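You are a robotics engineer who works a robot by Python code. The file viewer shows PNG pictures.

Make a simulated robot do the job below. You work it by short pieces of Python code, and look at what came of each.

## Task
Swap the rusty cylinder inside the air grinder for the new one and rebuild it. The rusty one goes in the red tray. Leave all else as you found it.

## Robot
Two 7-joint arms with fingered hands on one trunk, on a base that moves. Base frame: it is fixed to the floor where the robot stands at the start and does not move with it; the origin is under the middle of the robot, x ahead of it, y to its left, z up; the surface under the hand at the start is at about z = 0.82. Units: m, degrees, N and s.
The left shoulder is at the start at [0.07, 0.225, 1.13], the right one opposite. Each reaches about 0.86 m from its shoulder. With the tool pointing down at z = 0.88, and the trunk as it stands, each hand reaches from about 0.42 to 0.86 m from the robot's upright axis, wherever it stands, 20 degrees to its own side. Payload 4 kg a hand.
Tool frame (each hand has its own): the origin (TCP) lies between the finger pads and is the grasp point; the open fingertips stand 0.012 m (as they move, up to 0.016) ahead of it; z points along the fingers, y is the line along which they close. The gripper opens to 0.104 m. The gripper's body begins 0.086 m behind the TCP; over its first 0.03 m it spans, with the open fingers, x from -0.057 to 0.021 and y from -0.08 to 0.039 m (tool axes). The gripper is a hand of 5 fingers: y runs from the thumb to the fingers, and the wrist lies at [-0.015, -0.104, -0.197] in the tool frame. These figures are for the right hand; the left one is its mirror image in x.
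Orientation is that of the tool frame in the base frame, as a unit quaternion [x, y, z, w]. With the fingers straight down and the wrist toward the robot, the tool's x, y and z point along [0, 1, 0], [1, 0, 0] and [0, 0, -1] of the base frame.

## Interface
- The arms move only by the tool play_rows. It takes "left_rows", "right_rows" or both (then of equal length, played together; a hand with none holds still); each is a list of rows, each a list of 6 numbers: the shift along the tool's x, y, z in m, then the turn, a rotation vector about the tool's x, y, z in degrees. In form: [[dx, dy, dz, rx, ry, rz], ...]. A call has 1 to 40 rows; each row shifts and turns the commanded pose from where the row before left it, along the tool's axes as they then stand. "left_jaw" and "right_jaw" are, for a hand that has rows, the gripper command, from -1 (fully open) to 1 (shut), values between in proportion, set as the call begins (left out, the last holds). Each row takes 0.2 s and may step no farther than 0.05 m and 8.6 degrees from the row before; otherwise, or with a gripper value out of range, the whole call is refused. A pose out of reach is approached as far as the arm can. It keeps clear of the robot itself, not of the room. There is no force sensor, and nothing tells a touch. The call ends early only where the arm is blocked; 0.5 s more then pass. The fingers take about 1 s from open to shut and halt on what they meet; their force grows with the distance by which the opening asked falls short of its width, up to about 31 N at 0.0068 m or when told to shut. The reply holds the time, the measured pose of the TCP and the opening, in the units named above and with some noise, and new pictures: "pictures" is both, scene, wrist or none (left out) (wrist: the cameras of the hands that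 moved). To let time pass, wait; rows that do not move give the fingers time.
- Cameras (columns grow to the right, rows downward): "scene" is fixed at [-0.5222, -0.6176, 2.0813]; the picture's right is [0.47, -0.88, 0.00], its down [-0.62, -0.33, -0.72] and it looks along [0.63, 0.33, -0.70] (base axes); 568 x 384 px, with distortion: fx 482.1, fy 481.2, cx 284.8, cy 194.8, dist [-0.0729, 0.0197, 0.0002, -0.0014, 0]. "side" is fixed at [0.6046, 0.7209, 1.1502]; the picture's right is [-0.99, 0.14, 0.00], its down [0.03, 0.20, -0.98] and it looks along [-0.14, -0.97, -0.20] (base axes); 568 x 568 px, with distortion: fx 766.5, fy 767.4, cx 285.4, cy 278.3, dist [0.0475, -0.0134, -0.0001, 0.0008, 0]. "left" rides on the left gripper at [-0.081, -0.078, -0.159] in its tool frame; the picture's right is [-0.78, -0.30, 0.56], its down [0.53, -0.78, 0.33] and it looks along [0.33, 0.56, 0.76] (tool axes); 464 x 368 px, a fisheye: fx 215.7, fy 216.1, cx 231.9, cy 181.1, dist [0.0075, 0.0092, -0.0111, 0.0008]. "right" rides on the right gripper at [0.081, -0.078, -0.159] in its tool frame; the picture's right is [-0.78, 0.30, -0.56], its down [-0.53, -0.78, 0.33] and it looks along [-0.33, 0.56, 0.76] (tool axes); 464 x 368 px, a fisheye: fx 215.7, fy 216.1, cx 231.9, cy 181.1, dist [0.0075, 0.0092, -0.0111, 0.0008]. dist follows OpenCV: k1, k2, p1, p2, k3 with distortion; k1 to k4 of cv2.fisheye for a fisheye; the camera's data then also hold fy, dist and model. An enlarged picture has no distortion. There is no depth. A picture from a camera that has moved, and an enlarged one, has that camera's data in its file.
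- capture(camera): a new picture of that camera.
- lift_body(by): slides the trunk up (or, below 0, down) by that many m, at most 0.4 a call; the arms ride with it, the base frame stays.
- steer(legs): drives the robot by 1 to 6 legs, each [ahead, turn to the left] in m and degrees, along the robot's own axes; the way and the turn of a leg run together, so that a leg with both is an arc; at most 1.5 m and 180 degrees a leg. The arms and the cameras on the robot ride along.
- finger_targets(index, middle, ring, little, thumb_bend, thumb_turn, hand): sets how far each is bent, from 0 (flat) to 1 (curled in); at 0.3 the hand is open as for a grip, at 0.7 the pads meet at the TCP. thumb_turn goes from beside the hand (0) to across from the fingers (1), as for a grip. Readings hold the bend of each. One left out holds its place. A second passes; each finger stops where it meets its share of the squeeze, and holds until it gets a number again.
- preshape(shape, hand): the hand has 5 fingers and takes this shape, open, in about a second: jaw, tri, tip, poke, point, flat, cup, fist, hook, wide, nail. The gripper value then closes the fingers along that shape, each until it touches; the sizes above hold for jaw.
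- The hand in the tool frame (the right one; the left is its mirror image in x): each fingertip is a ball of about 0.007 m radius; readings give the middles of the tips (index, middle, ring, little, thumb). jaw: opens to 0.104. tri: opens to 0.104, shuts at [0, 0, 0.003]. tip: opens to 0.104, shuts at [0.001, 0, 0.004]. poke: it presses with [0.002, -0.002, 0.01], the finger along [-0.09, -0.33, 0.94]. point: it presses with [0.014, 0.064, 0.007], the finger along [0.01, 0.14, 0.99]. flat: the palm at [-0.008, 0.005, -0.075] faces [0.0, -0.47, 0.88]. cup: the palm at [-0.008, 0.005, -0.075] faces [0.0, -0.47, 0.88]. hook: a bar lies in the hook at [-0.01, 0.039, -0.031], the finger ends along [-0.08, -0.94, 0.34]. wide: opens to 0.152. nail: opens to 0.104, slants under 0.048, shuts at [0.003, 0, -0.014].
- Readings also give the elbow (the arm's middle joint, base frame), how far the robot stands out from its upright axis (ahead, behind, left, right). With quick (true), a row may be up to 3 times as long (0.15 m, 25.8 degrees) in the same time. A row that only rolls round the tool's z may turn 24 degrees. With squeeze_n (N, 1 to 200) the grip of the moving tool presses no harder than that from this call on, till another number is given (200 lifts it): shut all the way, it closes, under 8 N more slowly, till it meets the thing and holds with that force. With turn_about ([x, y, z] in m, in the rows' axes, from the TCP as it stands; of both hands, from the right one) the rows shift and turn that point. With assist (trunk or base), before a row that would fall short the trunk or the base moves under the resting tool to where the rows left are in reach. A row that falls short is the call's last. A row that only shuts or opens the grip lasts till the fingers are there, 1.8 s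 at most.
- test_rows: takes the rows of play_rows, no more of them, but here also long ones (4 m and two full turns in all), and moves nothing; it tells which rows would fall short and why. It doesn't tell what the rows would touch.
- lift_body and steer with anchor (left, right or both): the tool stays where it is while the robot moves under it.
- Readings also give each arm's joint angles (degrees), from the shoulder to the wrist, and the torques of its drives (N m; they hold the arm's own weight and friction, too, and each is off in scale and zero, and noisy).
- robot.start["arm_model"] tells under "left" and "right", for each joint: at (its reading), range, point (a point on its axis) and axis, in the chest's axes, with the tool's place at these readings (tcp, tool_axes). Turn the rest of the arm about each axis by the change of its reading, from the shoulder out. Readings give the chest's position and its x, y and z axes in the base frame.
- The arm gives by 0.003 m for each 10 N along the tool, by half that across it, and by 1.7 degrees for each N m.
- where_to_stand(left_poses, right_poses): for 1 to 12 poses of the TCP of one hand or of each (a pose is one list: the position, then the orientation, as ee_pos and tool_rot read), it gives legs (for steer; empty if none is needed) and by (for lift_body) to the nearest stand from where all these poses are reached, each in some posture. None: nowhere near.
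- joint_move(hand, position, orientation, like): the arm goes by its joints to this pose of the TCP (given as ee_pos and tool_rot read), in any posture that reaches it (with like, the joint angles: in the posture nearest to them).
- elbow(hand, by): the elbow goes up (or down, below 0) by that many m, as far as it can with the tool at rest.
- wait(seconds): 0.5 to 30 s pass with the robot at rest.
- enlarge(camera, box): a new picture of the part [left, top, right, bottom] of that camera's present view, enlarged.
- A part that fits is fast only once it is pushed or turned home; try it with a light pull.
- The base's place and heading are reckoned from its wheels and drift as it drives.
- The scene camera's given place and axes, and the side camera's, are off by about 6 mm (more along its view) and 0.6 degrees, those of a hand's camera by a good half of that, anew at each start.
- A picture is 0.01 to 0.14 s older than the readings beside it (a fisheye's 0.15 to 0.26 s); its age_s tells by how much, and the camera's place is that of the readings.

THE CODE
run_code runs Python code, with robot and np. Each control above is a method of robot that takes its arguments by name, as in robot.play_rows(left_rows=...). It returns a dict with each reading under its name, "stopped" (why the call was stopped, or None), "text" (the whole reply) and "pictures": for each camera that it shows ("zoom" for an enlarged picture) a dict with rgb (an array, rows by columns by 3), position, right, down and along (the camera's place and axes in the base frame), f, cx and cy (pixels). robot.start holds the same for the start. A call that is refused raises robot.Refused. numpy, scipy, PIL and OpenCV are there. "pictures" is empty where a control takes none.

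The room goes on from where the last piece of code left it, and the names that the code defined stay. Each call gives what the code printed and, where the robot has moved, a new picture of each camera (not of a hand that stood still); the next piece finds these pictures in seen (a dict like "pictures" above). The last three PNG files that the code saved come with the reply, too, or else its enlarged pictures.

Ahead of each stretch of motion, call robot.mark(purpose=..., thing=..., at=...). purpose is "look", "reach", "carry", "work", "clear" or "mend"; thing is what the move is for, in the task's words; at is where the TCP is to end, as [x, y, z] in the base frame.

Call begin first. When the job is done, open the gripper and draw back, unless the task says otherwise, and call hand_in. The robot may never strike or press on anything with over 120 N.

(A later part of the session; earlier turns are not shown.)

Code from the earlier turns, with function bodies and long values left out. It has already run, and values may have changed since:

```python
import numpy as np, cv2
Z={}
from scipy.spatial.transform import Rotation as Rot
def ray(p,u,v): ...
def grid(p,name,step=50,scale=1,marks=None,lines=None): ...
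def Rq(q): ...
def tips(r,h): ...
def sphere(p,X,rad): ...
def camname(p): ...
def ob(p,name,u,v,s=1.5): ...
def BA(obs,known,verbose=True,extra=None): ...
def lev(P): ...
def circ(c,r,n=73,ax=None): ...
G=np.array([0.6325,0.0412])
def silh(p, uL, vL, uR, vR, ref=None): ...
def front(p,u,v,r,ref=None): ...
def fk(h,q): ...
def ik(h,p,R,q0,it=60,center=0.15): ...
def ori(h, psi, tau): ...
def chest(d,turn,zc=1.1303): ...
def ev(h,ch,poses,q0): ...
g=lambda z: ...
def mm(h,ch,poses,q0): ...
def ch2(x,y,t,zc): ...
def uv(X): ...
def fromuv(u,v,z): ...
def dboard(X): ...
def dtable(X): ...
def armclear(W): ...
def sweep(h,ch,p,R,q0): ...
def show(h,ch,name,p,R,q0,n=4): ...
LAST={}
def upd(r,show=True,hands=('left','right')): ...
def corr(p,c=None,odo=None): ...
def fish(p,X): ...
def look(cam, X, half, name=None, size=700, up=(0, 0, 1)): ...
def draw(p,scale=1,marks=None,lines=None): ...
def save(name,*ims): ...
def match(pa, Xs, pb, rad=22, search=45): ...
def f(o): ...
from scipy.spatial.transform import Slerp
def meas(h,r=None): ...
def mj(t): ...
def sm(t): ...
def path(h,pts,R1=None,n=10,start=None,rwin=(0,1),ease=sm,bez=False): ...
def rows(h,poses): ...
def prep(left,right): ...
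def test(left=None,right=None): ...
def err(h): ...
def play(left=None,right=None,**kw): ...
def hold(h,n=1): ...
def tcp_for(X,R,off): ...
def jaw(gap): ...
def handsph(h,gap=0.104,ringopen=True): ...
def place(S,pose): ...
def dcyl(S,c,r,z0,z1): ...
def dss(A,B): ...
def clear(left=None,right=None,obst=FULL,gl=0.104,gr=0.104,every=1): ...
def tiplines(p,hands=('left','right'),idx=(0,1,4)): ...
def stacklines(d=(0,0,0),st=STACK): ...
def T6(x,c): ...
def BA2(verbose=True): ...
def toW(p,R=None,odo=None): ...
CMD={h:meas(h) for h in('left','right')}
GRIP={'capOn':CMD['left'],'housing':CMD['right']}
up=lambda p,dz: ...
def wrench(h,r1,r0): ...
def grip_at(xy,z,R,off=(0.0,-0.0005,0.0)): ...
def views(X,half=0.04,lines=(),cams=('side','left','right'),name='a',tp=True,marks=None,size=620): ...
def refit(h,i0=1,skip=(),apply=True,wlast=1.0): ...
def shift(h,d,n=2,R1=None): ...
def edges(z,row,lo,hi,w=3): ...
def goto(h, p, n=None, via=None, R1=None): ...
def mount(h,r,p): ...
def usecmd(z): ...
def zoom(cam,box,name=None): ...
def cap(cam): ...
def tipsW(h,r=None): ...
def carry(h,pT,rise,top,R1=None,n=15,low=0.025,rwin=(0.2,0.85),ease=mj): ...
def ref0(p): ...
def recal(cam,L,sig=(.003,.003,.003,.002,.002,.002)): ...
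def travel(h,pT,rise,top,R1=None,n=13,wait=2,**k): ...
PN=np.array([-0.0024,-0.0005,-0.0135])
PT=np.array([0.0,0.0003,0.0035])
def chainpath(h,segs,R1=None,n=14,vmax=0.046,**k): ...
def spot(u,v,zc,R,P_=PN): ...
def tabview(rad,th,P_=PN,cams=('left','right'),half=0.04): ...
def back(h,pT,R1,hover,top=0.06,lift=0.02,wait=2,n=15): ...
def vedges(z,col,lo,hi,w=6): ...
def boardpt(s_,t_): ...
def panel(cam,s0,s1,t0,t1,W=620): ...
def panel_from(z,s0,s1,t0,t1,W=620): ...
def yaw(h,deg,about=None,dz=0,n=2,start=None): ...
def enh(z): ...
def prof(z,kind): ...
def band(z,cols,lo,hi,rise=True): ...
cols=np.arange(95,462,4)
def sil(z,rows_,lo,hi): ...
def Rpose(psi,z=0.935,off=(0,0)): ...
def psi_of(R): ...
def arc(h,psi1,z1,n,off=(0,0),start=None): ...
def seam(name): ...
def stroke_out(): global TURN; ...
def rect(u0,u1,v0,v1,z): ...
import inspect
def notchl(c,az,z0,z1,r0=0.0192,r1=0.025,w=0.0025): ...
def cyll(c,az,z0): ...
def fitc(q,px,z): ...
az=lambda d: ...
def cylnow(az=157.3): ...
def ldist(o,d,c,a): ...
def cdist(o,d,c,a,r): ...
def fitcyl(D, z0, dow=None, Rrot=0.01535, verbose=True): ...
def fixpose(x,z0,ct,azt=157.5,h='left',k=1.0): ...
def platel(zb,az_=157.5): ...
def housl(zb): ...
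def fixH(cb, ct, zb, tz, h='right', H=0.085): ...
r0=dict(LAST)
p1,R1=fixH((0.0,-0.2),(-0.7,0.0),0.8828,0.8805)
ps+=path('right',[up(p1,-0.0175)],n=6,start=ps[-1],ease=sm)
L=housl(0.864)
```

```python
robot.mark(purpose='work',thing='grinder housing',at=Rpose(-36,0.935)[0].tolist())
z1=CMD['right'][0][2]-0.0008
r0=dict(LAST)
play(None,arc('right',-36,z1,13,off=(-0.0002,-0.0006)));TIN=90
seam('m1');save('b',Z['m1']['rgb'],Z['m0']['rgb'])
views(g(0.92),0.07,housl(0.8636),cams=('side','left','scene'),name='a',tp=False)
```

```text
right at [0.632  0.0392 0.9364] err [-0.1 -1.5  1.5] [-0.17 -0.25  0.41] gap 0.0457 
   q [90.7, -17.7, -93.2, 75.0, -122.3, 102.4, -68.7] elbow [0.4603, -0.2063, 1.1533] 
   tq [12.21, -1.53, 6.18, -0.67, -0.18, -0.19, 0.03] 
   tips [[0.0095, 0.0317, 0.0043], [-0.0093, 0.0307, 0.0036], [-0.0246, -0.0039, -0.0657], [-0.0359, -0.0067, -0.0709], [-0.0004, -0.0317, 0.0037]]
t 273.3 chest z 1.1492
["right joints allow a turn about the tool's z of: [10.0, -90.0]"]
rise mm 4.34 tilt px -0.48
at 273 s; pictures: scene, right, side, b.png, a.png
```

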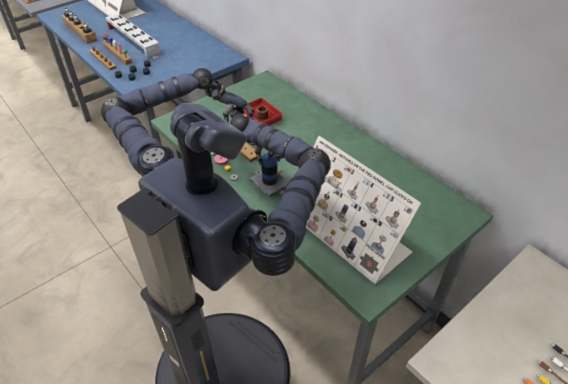

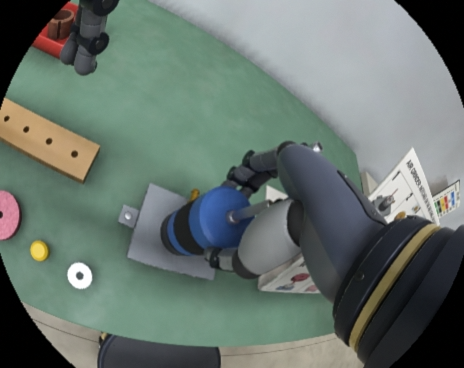

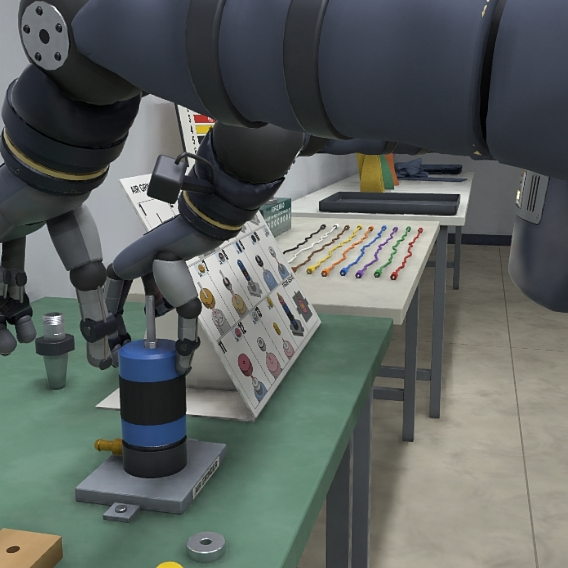

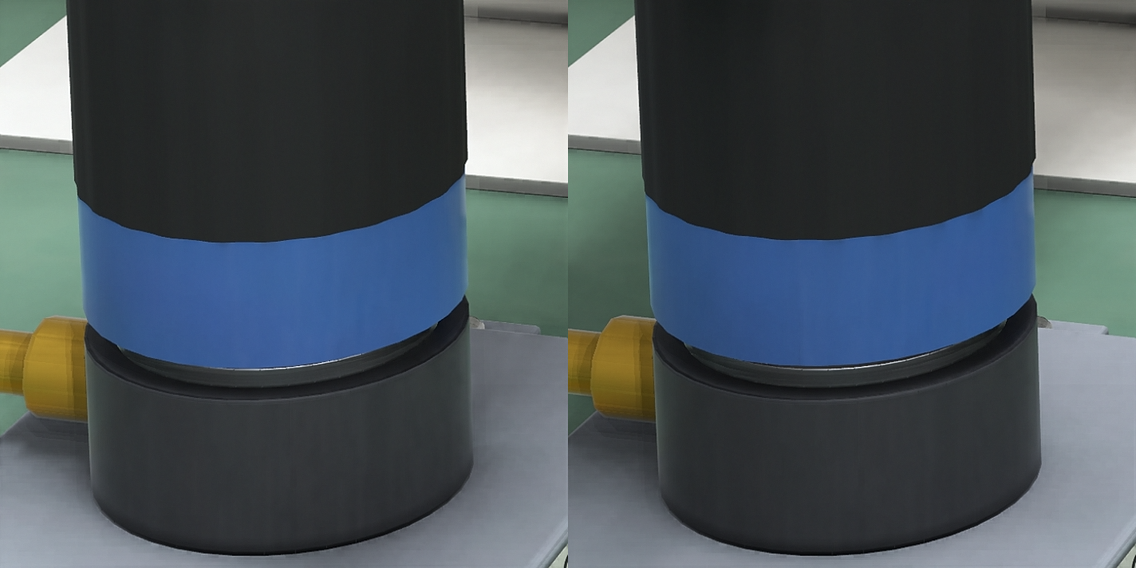

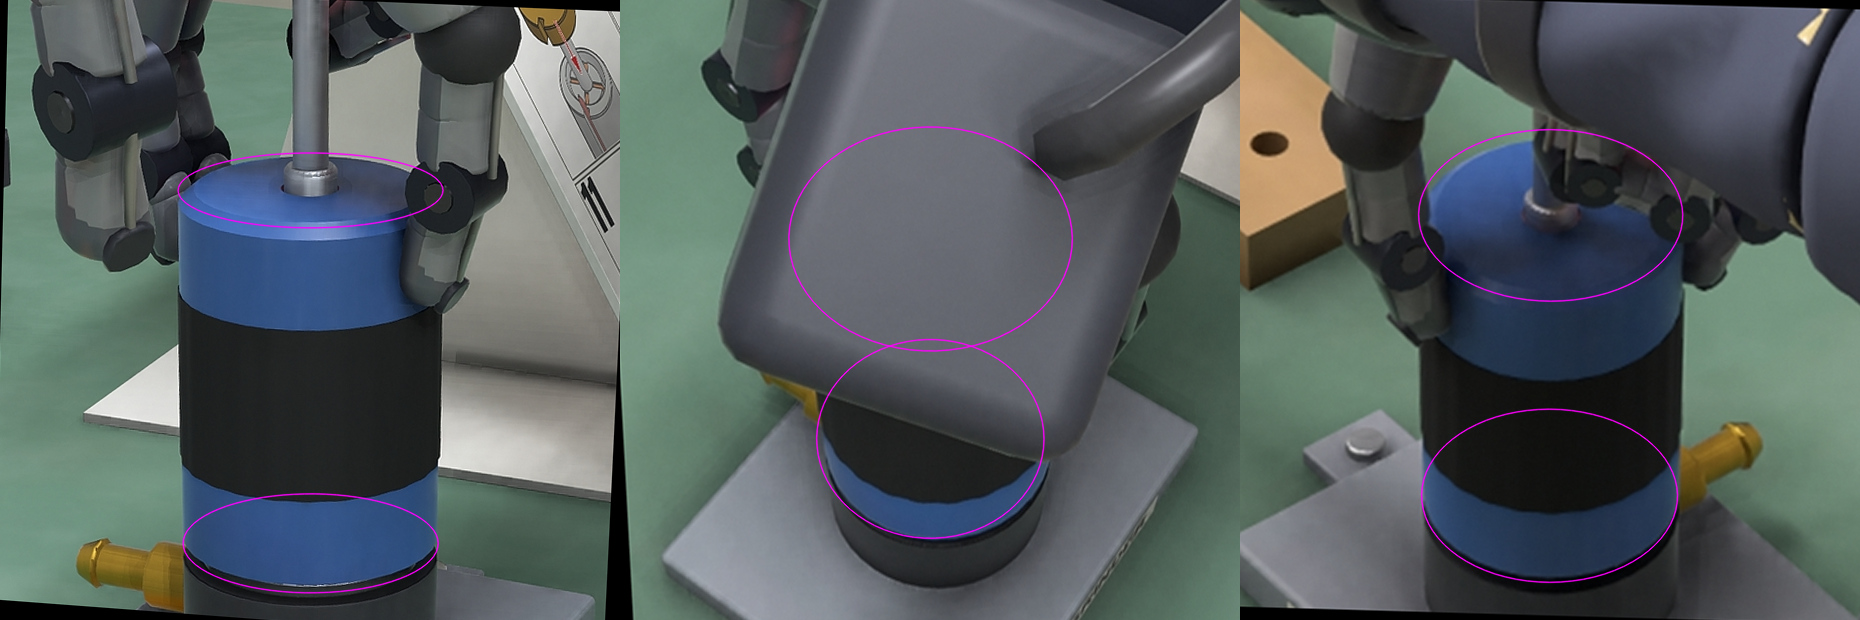

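```python
def arc2(psi1,z1,n,start=None,off=(0,0)):
    p0,R0=start or CMD['right'];psi0=psi_of(R0);p1,R1=Rpose(psi1,z1,off);out=[]
    w=np.minimum(np.minimum(np.arange(1,n+1),np.arange(n,0,-1)),2.2);t=np.cumsum(w)/w.sum()
    sl=Slerp([0,1],Rot.from_matrix([R0,R1]))
    return [(p0+(p1-p0)*s_,sl(min(s_,1)).as_matrix()) for s_ in t]
def stroke_in(sq=16,psi1=-36):
    global TIN
    z0=0.9368-TIN/360*0.0015
    ps=hold('right',1)+arc2(54,z0,13)
    ra=upd(robot.play_rows(**prep(None,ps),right_jaw=jaw(0.072)),False);CMD['right']=ps[-1];e1=err('right')
    if ra['stopped']: return None
    ps=hold('right',1)+arc2(psi1,z0-0.0008,max(4,int(round(13*(54-psi1)/90))))
    r=upd(robot.play_rows(**prep(None,ps),right_jaw=1,squeeze_n=sq),False);CMD['right']=ps[-1];TIN+=54-psi1
    print('turn',TIN,'open err',*e1,'end err',*err('right'),'tq',r['right_joint torques'],'gap',r['right_finger_gap'],'chest',r['chest position'][2],'q2',r['right_joint angles'][1])
    if r['stopped']: return None
    return seam('m2')
last=4.34
for i in range(5):
    now=stroke_in()
    if now is None or abs(last-now-0.39)>0.12: print('check');break
    last=now
save('b',Z['m2']['rgb'],Z['k1']['rgb'])
```

```text
turn 180 open err [ 0.2  1.8 -0. ] [-0.11 -0.02  0.16] end err [ 0.1  0.6 -0. ] [-0.29  0.09 -0.05] tq [13.28, -0.78, 6.45, -0.17, -0.34, 0.66, -0.08] gap 0.05 chest 1.149 q2 -17.6
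rise mm 3.95 tilt px -0.43
turn 270 open err [-0.4  0.7 -0.5] [-0.18  0.12 -0.06] end err [ 0.7 -1.3 -0.9] [ 0.17 -0.06  0.06] tq [13.37, -1.25, 6.86, -0.79, -0.47, 0.33, -0.02] gap 0.0491 chest 1.148 q2 -17.3
rise mm 3.55 tilt px -0.43
turn 360 open err [ 0.8 -0.5 -1.5] [-0.   -0.06 -0.09] end err [ 1.   0.3 -1.6] [-0.04  0.09 -0.05] tq [13.41, -1.21, 6.53, -0.73, -0.24, 0.43, -0.02] gap 0.0493 chest 1.1478 q2 -17.5
rise mm 3.16 tilt px -0.4
turn 450 open err [ 1.2  0.5 -2.1] [-0.18  0.12  0.05] end err [-0.5 -0.4 -1.5] [ 0.01 -0.01 -0.2 ] tq [12.57, -1.55, 6.44, -0.22, -0.36, 0.06, -0.01] gap 0.0492 chest 1.1436 q2 -17.4
rise mm 2.75 tilt px -0.38
turn 540 open err [ 0.6  1.2 -3.3] [-0.18  0.12 -0.2 ] end err [ 0.9  0.1 -3.2] [0.06 0.14 0.06] tq [14.04, -0.37, 7.11, -1.12, -0.52, 0.97, -0.08] gap 0.0499 chest 1.1478 q2 -17.6
rise mm 2.37 tilt px -0.35
at 314 s; pictures: scene, right, side, b.png
```

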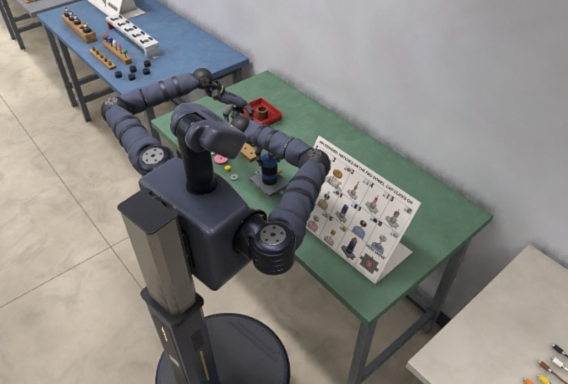

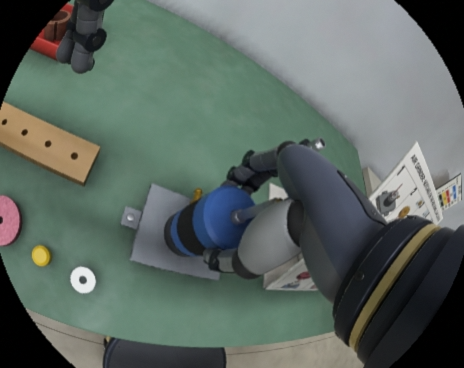

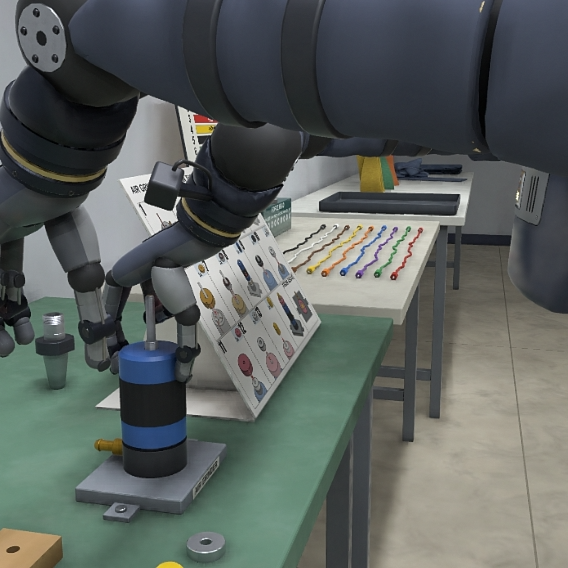

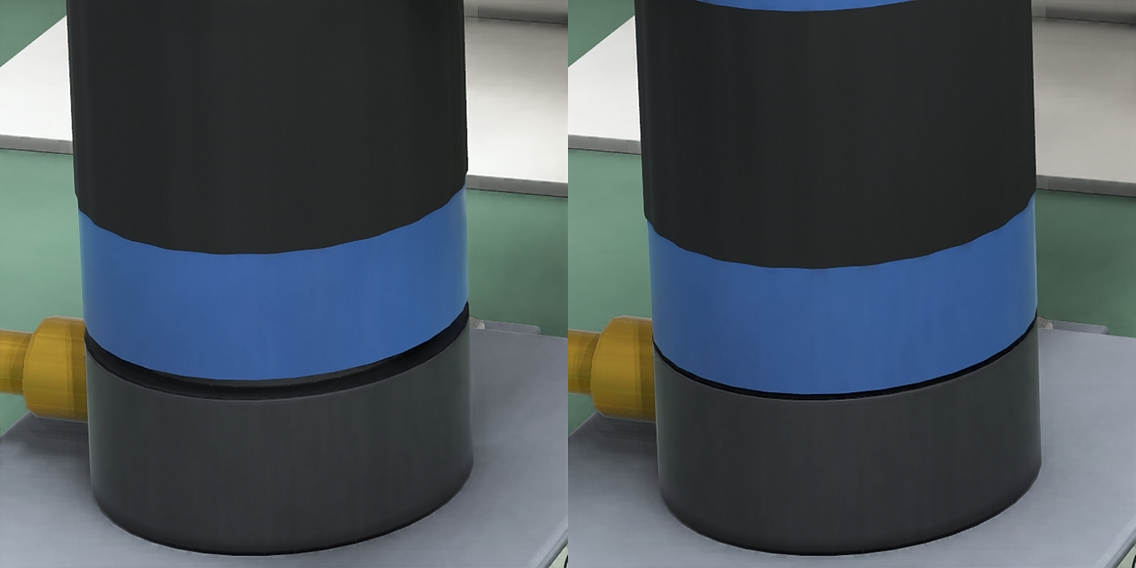

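```python
print('left err',err('left'))
CMD['right']=(up(CMD['right'][0],-0.003),CMD['right'][1])
for i in range(5):
    now=stroke_in()
    e=err('right')[0][2]
    if abs(e)>1.0: CMD['right']=(up(CMD['right'][0],0.6*e/1000),CMD['right'][1])
    if now is None or abs(last-now-0.39)>0.12: print('check');break
    last=now
save('b',Z['m2']['rgb'],Z['k1']['rgb']);print('left err',err('left'))
```

```text
left err (array([1.3, 1.3, 0.2]), array([-0.34,  0.21, -0.07]))
turn 630 open err [ 1.4 -0.   0.3] [ 0.04  0.05 -0.09] end err [ 0.4 -0.6 -0.2] [ 0.06  0.14 -0.05] tq [13.04, -1.37, 7.1, -0.58, -0.29, 0.43, -0.02] gap 0.0497 chest 1.1441 q2 -17.2
rise mm 1.97 tilt px -0.32
turn 720 open err [2.  0.8 0. ] [-0.04  0.2   0.05] end err [ 0.2 -0.2 -0.4] [-0.19  0.14 -0.2 ] tq [11.63, -1.22, 5.69, -0.5, -0.05, 0.77, -0.15] gap 0.0503 chest 1.1492 q2 -17.6
rise mm 1.57 tilt px -0.28
turn 810 open err [ 0.3 -0.2 -1.1] [-0.18 -0.24 -0.09] end err [-0.  -1.1 -1.6] [-0.04 -0.16 -0.2 ] tq [12.4, -1.51, 6.7, -0.78, -0.28, 0.11, 0.0] gap 0.0497 chest 1.146 q2 -17.3
rise mm 1.18 tilt px -0.35
turn 900 open err [-0.  -0.3 -1.6] [-0.07  0.09  0.05] end err [ 0.4 -0.  -1.6] [ 0.06  0.14 -0.1 ] tq [13.1, -1.12, 6.41, -1.18, -0.31, 0.78, -0.06] gap 0.05 chest 1.1463 q2 -17.5
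rise mm 0.79 tilt px -0.22
turn 990 open err [ 0.1 -0.5 -0.9] [-0.18  0.12  0.16] end err [-0.8 -0.9 -0.5] [0.12 0.04 0.31] tq [13.62, -1.13, 6.92, -0.99, -0.68, 0.01, 0.05] gap 0.0502 chest 1.1479 q2 -17.3
rise mm 0.41 tilt px -0.29
left err (array([0.7, 0.8, 0.7]), array([-0.3 ,  0.1 , -0.06]))
at 354 s; pictures: scene, side, b.png
```

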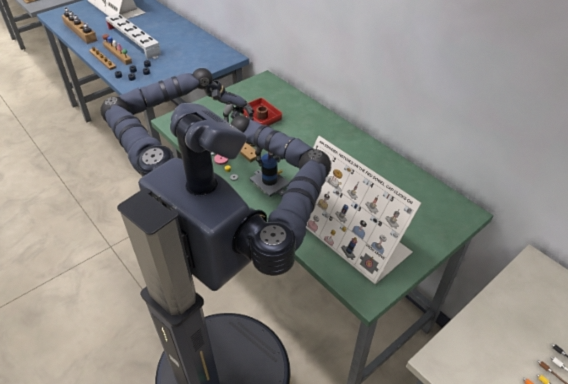

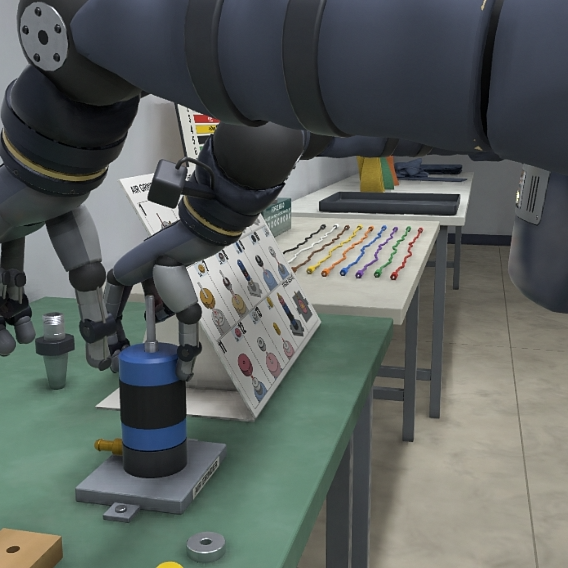

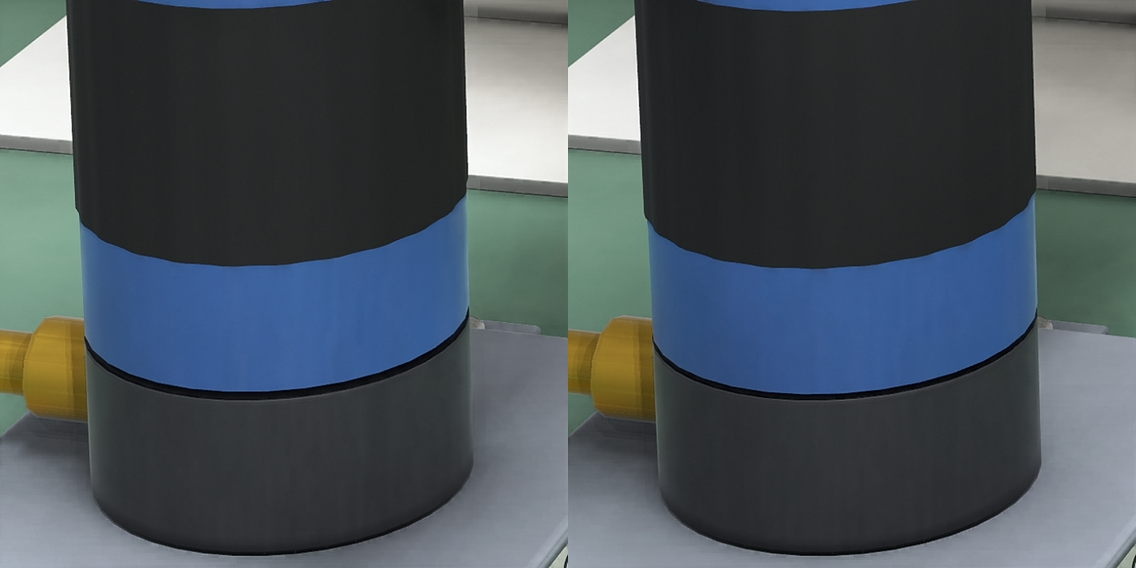

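```python
rprev=dict(LAST)
now=stroke_in(sq=31)
print(wrench('right',LAST,rprev),LAST['right_fingertips'])
save('b',Z['m2']['rgb'],Z['k1']['rgb'])
views(g(0.93),0.05,[],cams=('side','right'),name='a',tp=False)
```

```text
turn 1080 open err [ 0.2  0.6 -2. ] [-0.18  0.12 -0.31] end err [-0.1  0.1 -1.6] [0.01 0.25 0.31] tq [13.65, -0.09, 5.89, -0.89, -0.36, 1.04, 0.03] gap 0.0423 chest 1.1467 q2 -17.3
rise mm 0.04 tilt px -0.11
(array([-3.5, -3.9, -0.2]), array([-0.01, -0.27, -0.1 ])) [[0.0091, 0.0305, 0.0039], [-0.0094, 0.0319, 0.0039], [-0.0251, -0.0055, -0.0657], [-0.0377, -0.0053, -0.0702], [-0.0013, -0.0332, 0.0033]]
at 362 s; pictures: scene, right, side, b.png, a.png
```

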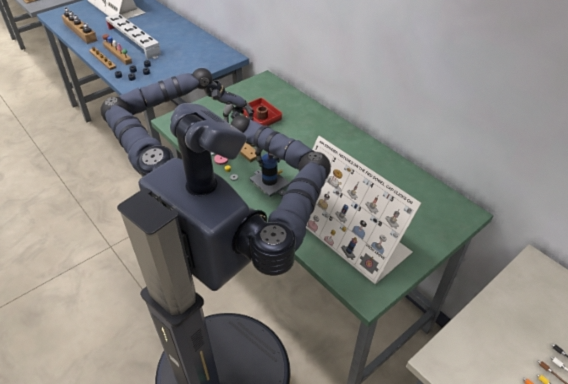

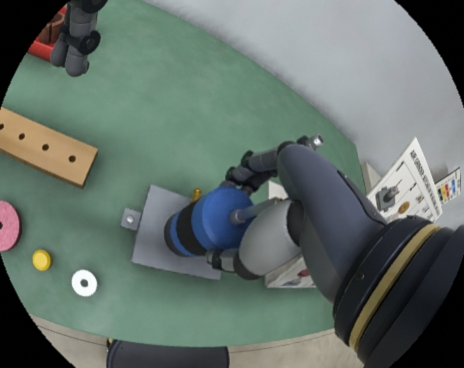

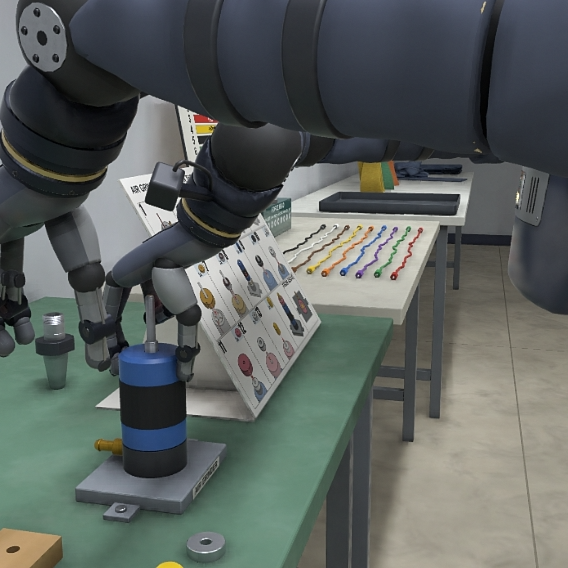

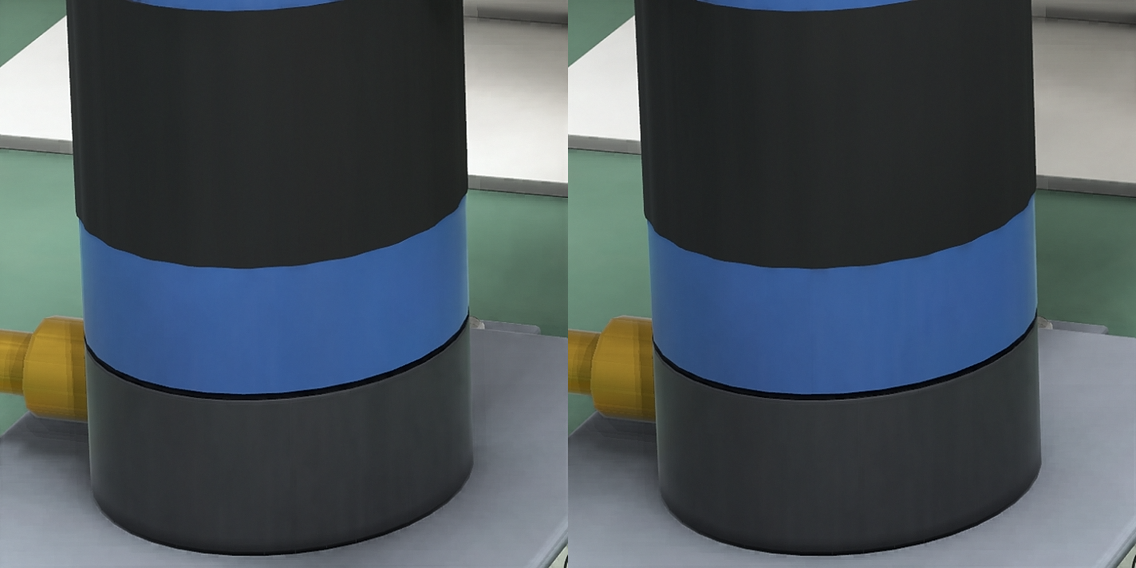

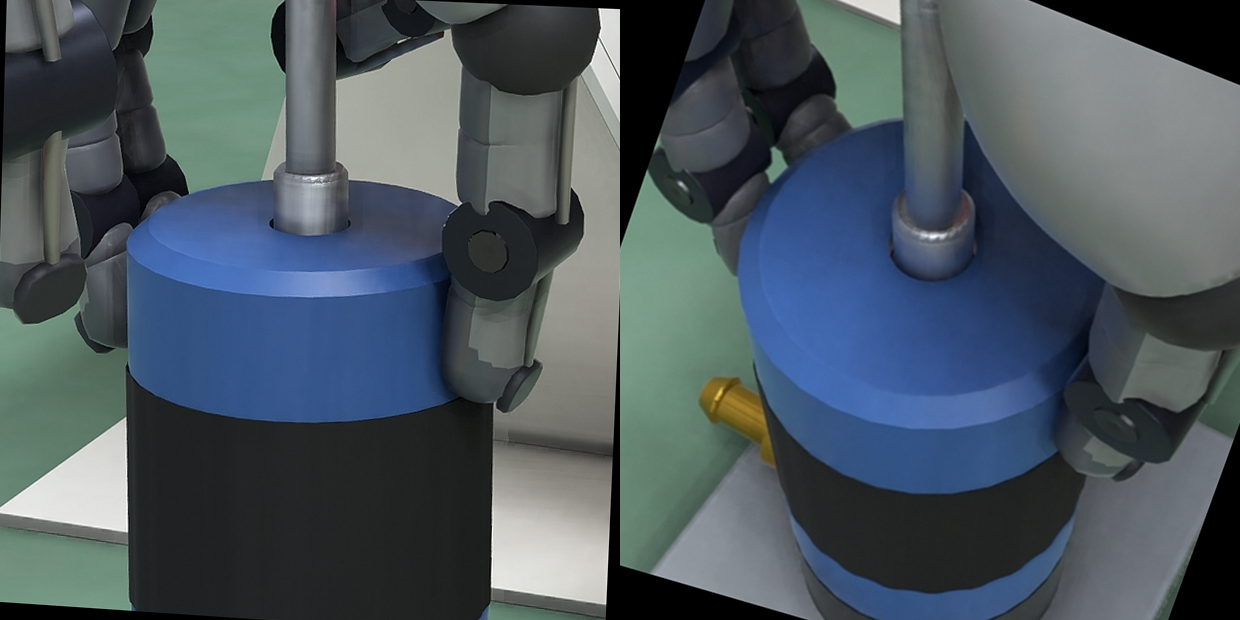

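```python
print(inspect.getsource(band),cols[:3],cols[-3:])
import matplotlib
def facet(z,plot=False):
    y=band(z,cols,120,290);q=corr(z);A=[];Zs=[]
    for u,v in zip(cols,y):
        o,d=ray(q,u,v);a=d[:2]@d[:2];b=2*d[:2]@(o[:2]-G);c=(o[:2]-G)@(o[:2]-G)-0.0297**2
        t=(-b-np.sqrt(max(b*b-4*a*c,0)))/2/a;X=o+t*d;A.append(np.arctan2(X[1]-G[1],X[0]-G[0]));Zs.append(X[2])
    A=np.array(A);Zs=np.array(Zs)*1000;out={}
    for N in(16,20,24,32,48):
        M=np.c_[np.ones_like(A),np.cos(A),np.sin(A),np.cos(2*A),np.sin(2*A),np.cos(N*A),np.sin(N*A)];s=np.linalg.lstsq(M,Zs,rcond=None)[0]
        out[N]=(round(np.hypot(s[5],s[6]),3),round(np.degrees(np.arctan2(s[6],s[5]))/N,2))
    return out
for k in('k1','k5','m0','m1','m2'): print(k,facet(Z[k]))
```

```text
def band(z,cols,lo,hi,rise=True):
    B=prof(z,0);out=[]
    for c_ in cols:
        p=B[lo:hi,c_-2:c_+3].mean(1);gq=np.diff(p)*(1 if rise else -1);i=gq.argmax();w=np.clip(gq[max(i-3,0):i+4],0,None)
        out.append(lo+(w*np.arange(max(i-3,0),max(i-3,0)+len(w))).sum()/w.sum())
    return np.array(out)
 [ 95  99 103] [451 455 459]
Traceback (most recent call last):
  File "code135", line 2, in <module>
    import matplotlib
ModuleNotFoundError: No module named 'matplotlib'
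at 362 s; pictures: none, as the robot has not moved
```

```python
def facet(z,Ns=(16,20,24,32,48)):
    y=band(z,cols,120,290);q=corr(z);A=[];Zs=[]
    for u,v in zip(cols,y):
        o,d=ray(q,u,v);a=d[:2]@d[:2];b=2*d[:2]@(o[:2]-G);c=(o[:2]-G)@(o[:2]-G)-0.0297**2
        t=(-b-np.sqrt(max(b*b-4*a*c,0)))/2/a;X=o+t*d;A.append(np.arctan2(X[1]-G[1],X[0]-G[0]));Zs.append(X[2])
    A=np.array(A);Zs=np.array(Zs)*1000;out={}
    for N in Ns:
        M=np.c_[np.ones_like(A),np.cos(A),np.sin(A),np.cos(2*A),np.sin(2*A),np.cos(N*A),np.sin(N*A)];s=np.linalg.lstsq(M,Zs,rcond=None)[0]
        out[N]=(float(round(np.hypot(s[5],s[6]),3)),float(round(np.degrees(np.arctan2(s[6],s[5]))/N,2)))
    return out
for k in('k1','k5','m0','m1','m2'): print(k,facet(Z[k]))
```

```text
k1 {16: (0.006, -6.05), 20: (0.023, -7.76), 24: (0.096, 2.17), 32: (0.008, 0.7), 48: (0.002, 0.61)}
k5 {16: (0.005, 5.28), 20: (0.02, 5.52), 24: (0.1, -1.28), 32: (0.01, 4.39), 48: (0.009, -3.28)}
m0 {16: (0.003, -7.96), 20: (0.017, -1.96), 24: (0.094, 6.64), 32: (0.003, 5.31), 48: (0.003, 2.25)}
m1 {16: (0.002, -10.71), 20: (0.018, -1.02), 24: (0.094, -7.24), 32: (0.0, 5.43), 48: (0.003, -0.15)}
m2 {16: (0.007, 3.91), 20: (0.014, 8.43), 24: (0.091, 0.52), 32: (0.01, 3.76), 48: (0.007, -3.22)}
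at 362 s; pictures: none, as the robot has not moved
```

```python
CMD['right']=(up(CMD['right'][0],-0.0012),CMD['right'][1])
z0=0.9335
ps=hold('right',1)+arc2(14,z0,8)
play(None,ps,right_jaw=jaw(0.070));ro=dict(LAST);seam('m3');print(facet(Z['m3'],(24,)))
ps=hold('right',1)+arc2(-4,z0-0.0003,5)
play(None,ps,right_jaw=1,squeeze_n=31);seam('m4');print(facet(Z['m4'],(24,)))
def dW(r1,r0,h='right'): return wrench(h,r1,r0)
print(dW(LAST,ro))
```

```text
right at [0.6316 0.0414 0.933 ] err [-0.6  0.3 -0.5] [-0.22 -0.02 -0.14] gap 0.0686 
   q [90.5, -2.0, -93.4, 91.6, -124.6, 73.1, -107.8] elbow [0.4613, -0.2963, 1.1499] 
   tq [15.31, -0.06, 8.27, -0.58, -0.59, -0.28, -0.13] 
   tips [[0.0093, 0.0416, 0.0039], [-0.0075, 0.0434, 0.0044], [-0.0246, -0.0069, -0.0559], [-0.0358, -0.0095, -0.0604], [-0.0004, -0.0441, 0.0025]]
t 365.4 chest z 1.1473
["right joints allow a turn about the tool's z of: [60.0, -40.0]"]
rise mm 0.03 tilt px -0.13
{24: (0.099, -0.53)}
right at [0.6311 0.0418 0.9325] err [-1.1  0.6 -0.7] [-0.03 -0.    0.72] gap 0.0428 
   q [90.9, -6.9, -93.8, 88.8, -126.0, 83.9, -91.5] elbow [0.4645, -0.2678, 1.1506] 
   tq [14.31, 0.94, 7.36, -2.28, -0.73, 1.09, 0.2] 
   tips [[0.0108, 0.0324, 0.0043], [-0.0065, 0.033, 0.0042], [-0.0261, -0.0059, -0.0634], [-0.0356, -0.0067, -0.0688], [-0.0036, -0.0323, 0.0032]]
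t 367.5 chest z 1.1473
["right joints allow a turn about the tool's z of: [40.0, -60.0]"]
rise mm -0.0 tilt px -0.13
{24: (0.094, 6.23)}
(array([ 2.5,  2.1, -1.3]), array([-1.29,  0.29, -1.28]))
at 367 s; pictures: scene, right, side, 789_zoom.png, 791_zoom.png
```

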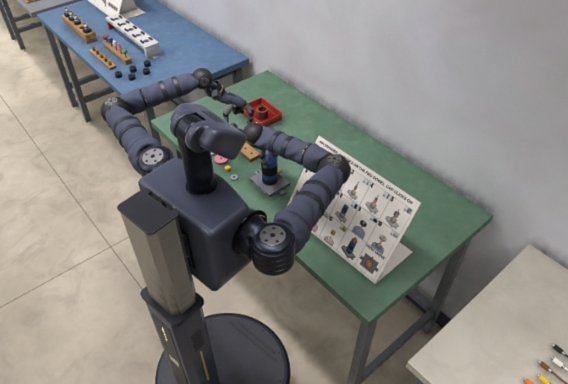

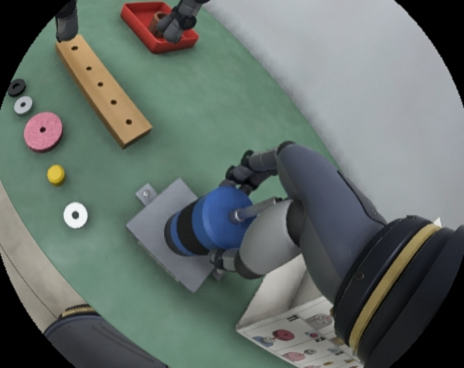

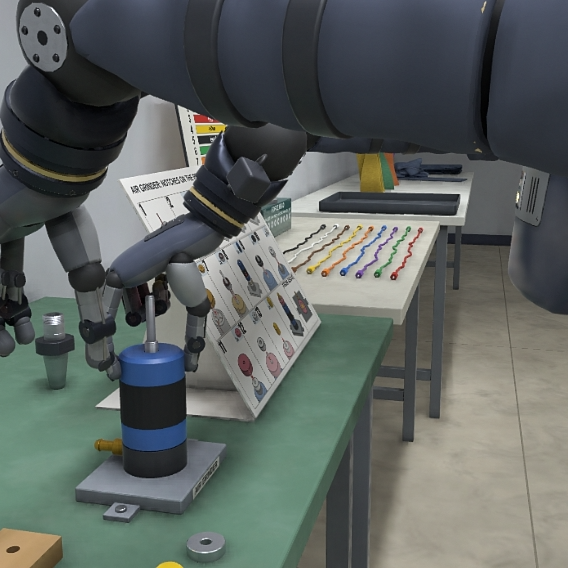

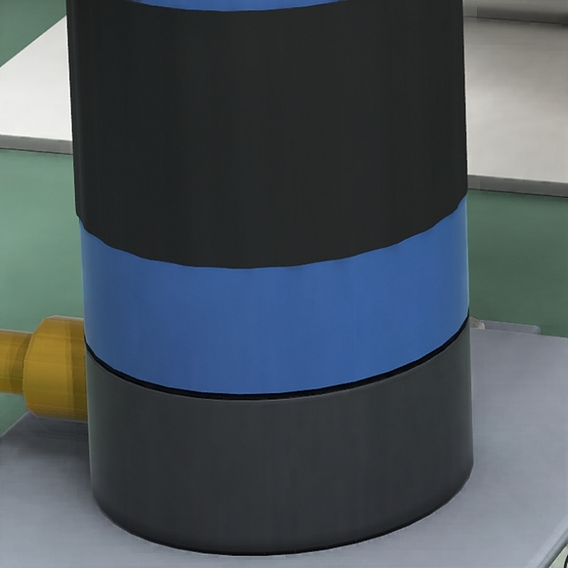

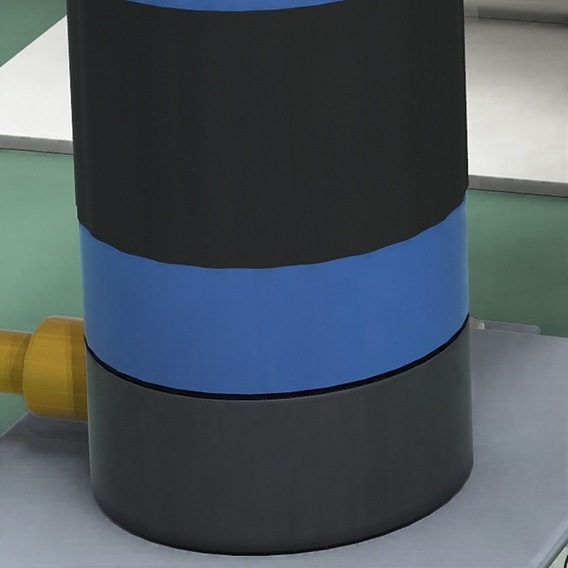

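```python
r1=dict(LAST)
play(None,arc2(-14,z0-0.0004,3));seam('m5');print(facet(Z['m5'],(24,)));print(dW(LAST,r1))
views(g(0.93),0.05,[],cams=('side','right'),name='a',tp=False)
```

```text
right at [0.6313 0.0413 0.9323] err [-0.9  0.1 -0.8] [ 0.14 -0.02  2.03] gap 0.0412 
   q [90.9, -9.5, -93.8, 86.1, -125.5, 89.0, -84.5] elbow [0.4644, -0.2559, 1.1488] 
   tq [15.01, 1.49, 6.79, -2.02, -0.79, 1.02, 0.65] 
   tips [[0.0121, 0.0316, 0.0038], [-0.0082, 0.0334, 0.0041], [-0.025, -0.0039, -0.066], [-0.0362, -0.0056, -0.0701], [-0.007, -0.0318, 0.0017]]
t 368.5 chest z 1.1473
["right joints allow a turn about the tool's z of: [30.0, -70.0]"]
rise mm -0.01 tilt px -0.14
{24: (0.095, 6.17)}
(array([-2.5, -2.6, -1.2]), array([ 0.8 , -0.76, -0.03]))
at 369 s; pictures: scene, right, side, a.png
```

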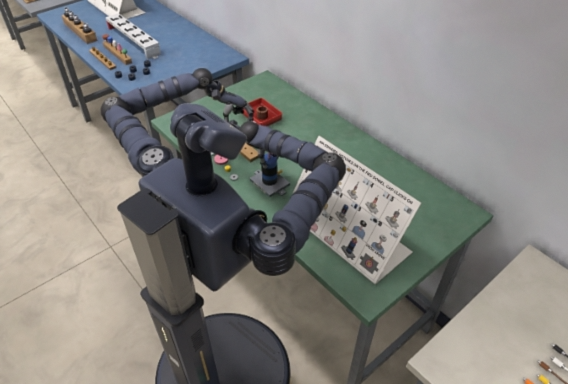

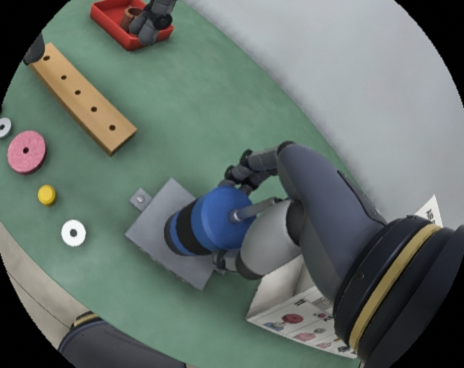

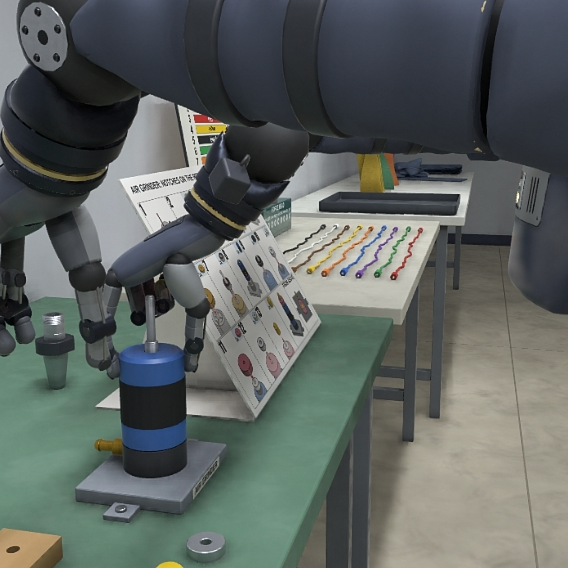

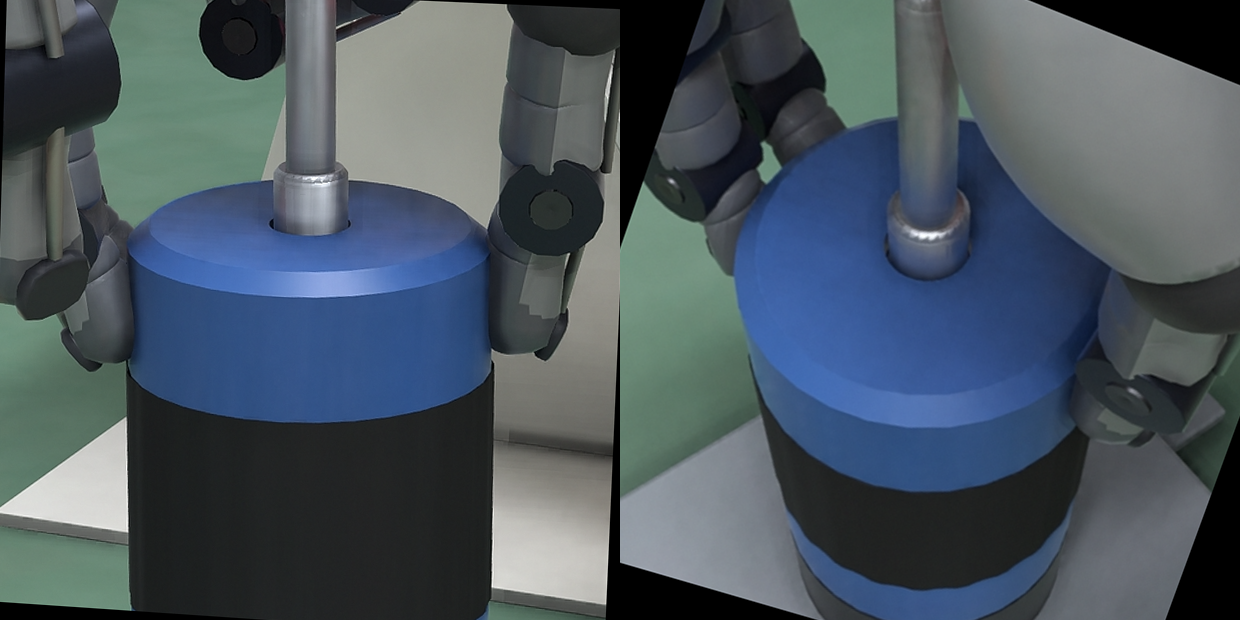

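```python
def tabc(k,P_=PN): 
    p,R=GRIP[k];c=p+R@P_;return np.array([c[0],c[1],0.8208])
cR,cB,cA=tabc('R_table'),tabc('B_table'),tabc('A_table');cW=tabc('W_table',PT);cC=tabc('capTable',PT)
print(cR,cB,cA,cW,cC)
PARTS={'R':(cR,0.016,0.0082),'B':(cB,0.015,0.0082),'W':(cW,0.028,0.0115),'A':(cA,0.015,0.0083),'C':(cC,0.011,0.0177)}
def partl(*ks): return [circ(up(PARTS[k][0],z),PARTS[k][1]) for k in ks for z in(0,PARTS[k][2])]
views(up((cR+cB)/2,0.004),0.05,partl('R','B','W'),cams=('left','scene'),name='a',tp=False,size=900)
p0,R0=CMD['right'];pk,Rk=GRIP['park2'];e=np.array([np.cos(np.radians(-110)),np.sin(np.radians(-110)),0])
a=p0+[0,0,0.03]+0.005*e
pr=chainpath('right',[[up(p0,0.02),a],[a+0.02*e+[0,0,0.06],pk+[0.02,0.05,0],pk]],Rk,n=14,ease=mj,rwin=(0.3,1))
pR,RR=GRIP['R_table'];pl0=CMD['left'][0]
pl=chainpath('left',[[pl0+[0,0.07,-0.01],up(pR,0.10),up(pR,0.03)],[up(pR,0.006)]],RR,n=14,ease=mj,rwin=(0,0.7))
OB6=[(G,0.03,0.82,0.945),(G,0.006,0.94,0.954),(G,0.004,0.94,0.997)]
clear(pl,pr,obst=OB6,gl=0.04,gr=0.072,every=1);test(pl,pr)
```

```text
[0.687  0.3732 0.8208] [0.6707 0.3334 0.8208] [0.5899 0.1729 0.8208] [0.6529 0.2758 0.8208] [0.619  0.2193 0.8208]
 0 hands   54 | L [0.69  0.201 1.   ] board  290 table  167 obst  130 | R [0.632 0.041 0.934] board   92 table  103 obst    3
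 1 hands   52 | L [0.69  0.206 0.999] board  296 table  166 obst  134 | R [0.632 0.041 0.94 ] board   92 table  108 obst    4
 2 hands   51 | L [0.69  0.218 0.996] board  309 table  163 obst  144 | R [0.632 0.04  0.952] board   91 table  121 obst    7
 3 hands   62 | L [0.69  0.238 0.99 ] board  328 table  156 obst  160 | R [0.629 0.033 0.972] board   85 table  141 obst   20
 4 hands   97 | L [0.69  0.263 0.978] board  353 table  145 obst  181 | R [0.62  0.019 0.995] board   71 table  164 obst   29
 5 hands  152 | L [0.689 0.291 0.961] board  381 table  128 obst  206 | R [ 0.605 -0.001  1.018] board   55 table  186 obst   40
 6 hands  220 | L [0.689 0.319 0.939] board  409 table  106 obst  232 | R [ 0.586 -0.025  1.038] board   41 table  207 obst   66
 7 hands  291 | L [0.688 0.344 0.913] board  430 table   80 obst  254 | R [ 0.567 -0.051  1.056] board   35 table  224 obst   97
 8 hands  358 | L [0.688 0.362 0.885] board  441 table   52 obst  271 | R [ 0.549 -0.077  1.069] board   40 table  238 obst  126
 9 hands  412 | L [0.687 0.371 0.86 ] board  445 table   26 obst  278 | R [ 0.534 -0.099  1.078] board   49 table  247 obst  150
10 hands  436 | L [0.687 0.373 0.839] board  443 table    6 obst  275 | R [ 0.523 -0.116  1.083] board   55 table  252 obst  168
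11 hands  448 | L [0.687 0.373 0.827] board  441 table   -7 obst  272 | R [ 0.517 -0.128  1.085] board   58 table  253 obst  179
12 hands  452 | L [0.687 0.373 0.821] board  440 table   -8 obst  271 | R [ 0.515 -0.133  1.085] board   59 table  254 obst  183
13 hands  453 | L [0.687 0.373 0.82 ] board  440 table   -8 obst  271 | R [ 0.515 -0.134  1.085] board   60 table  254 obst  183
left_rows 14 max step 0.0359 1.82
right_rows 14 max step 0.0369 5.14
every row is in reach
left fingertips at the last pose, as now bent (base frame): [[0.72, 0.35, 0.818], [0.728, 0.366, 0.814], [0.699, 0.411, 0.871], [0.704, 0.422, 0.875], [0.652, 0.396, 0.817]]
right fingertips at the last pose, as now bent (base frame): [[0.543, -0.109, 1.081], [0.551, -0.127, 1.081], [0.523, -0.155, 1.151], [0.525, -0.167, 1.155], [0.49, -0.148, 1.083]]
at 369 s; pictures: scene, side, a.png
```

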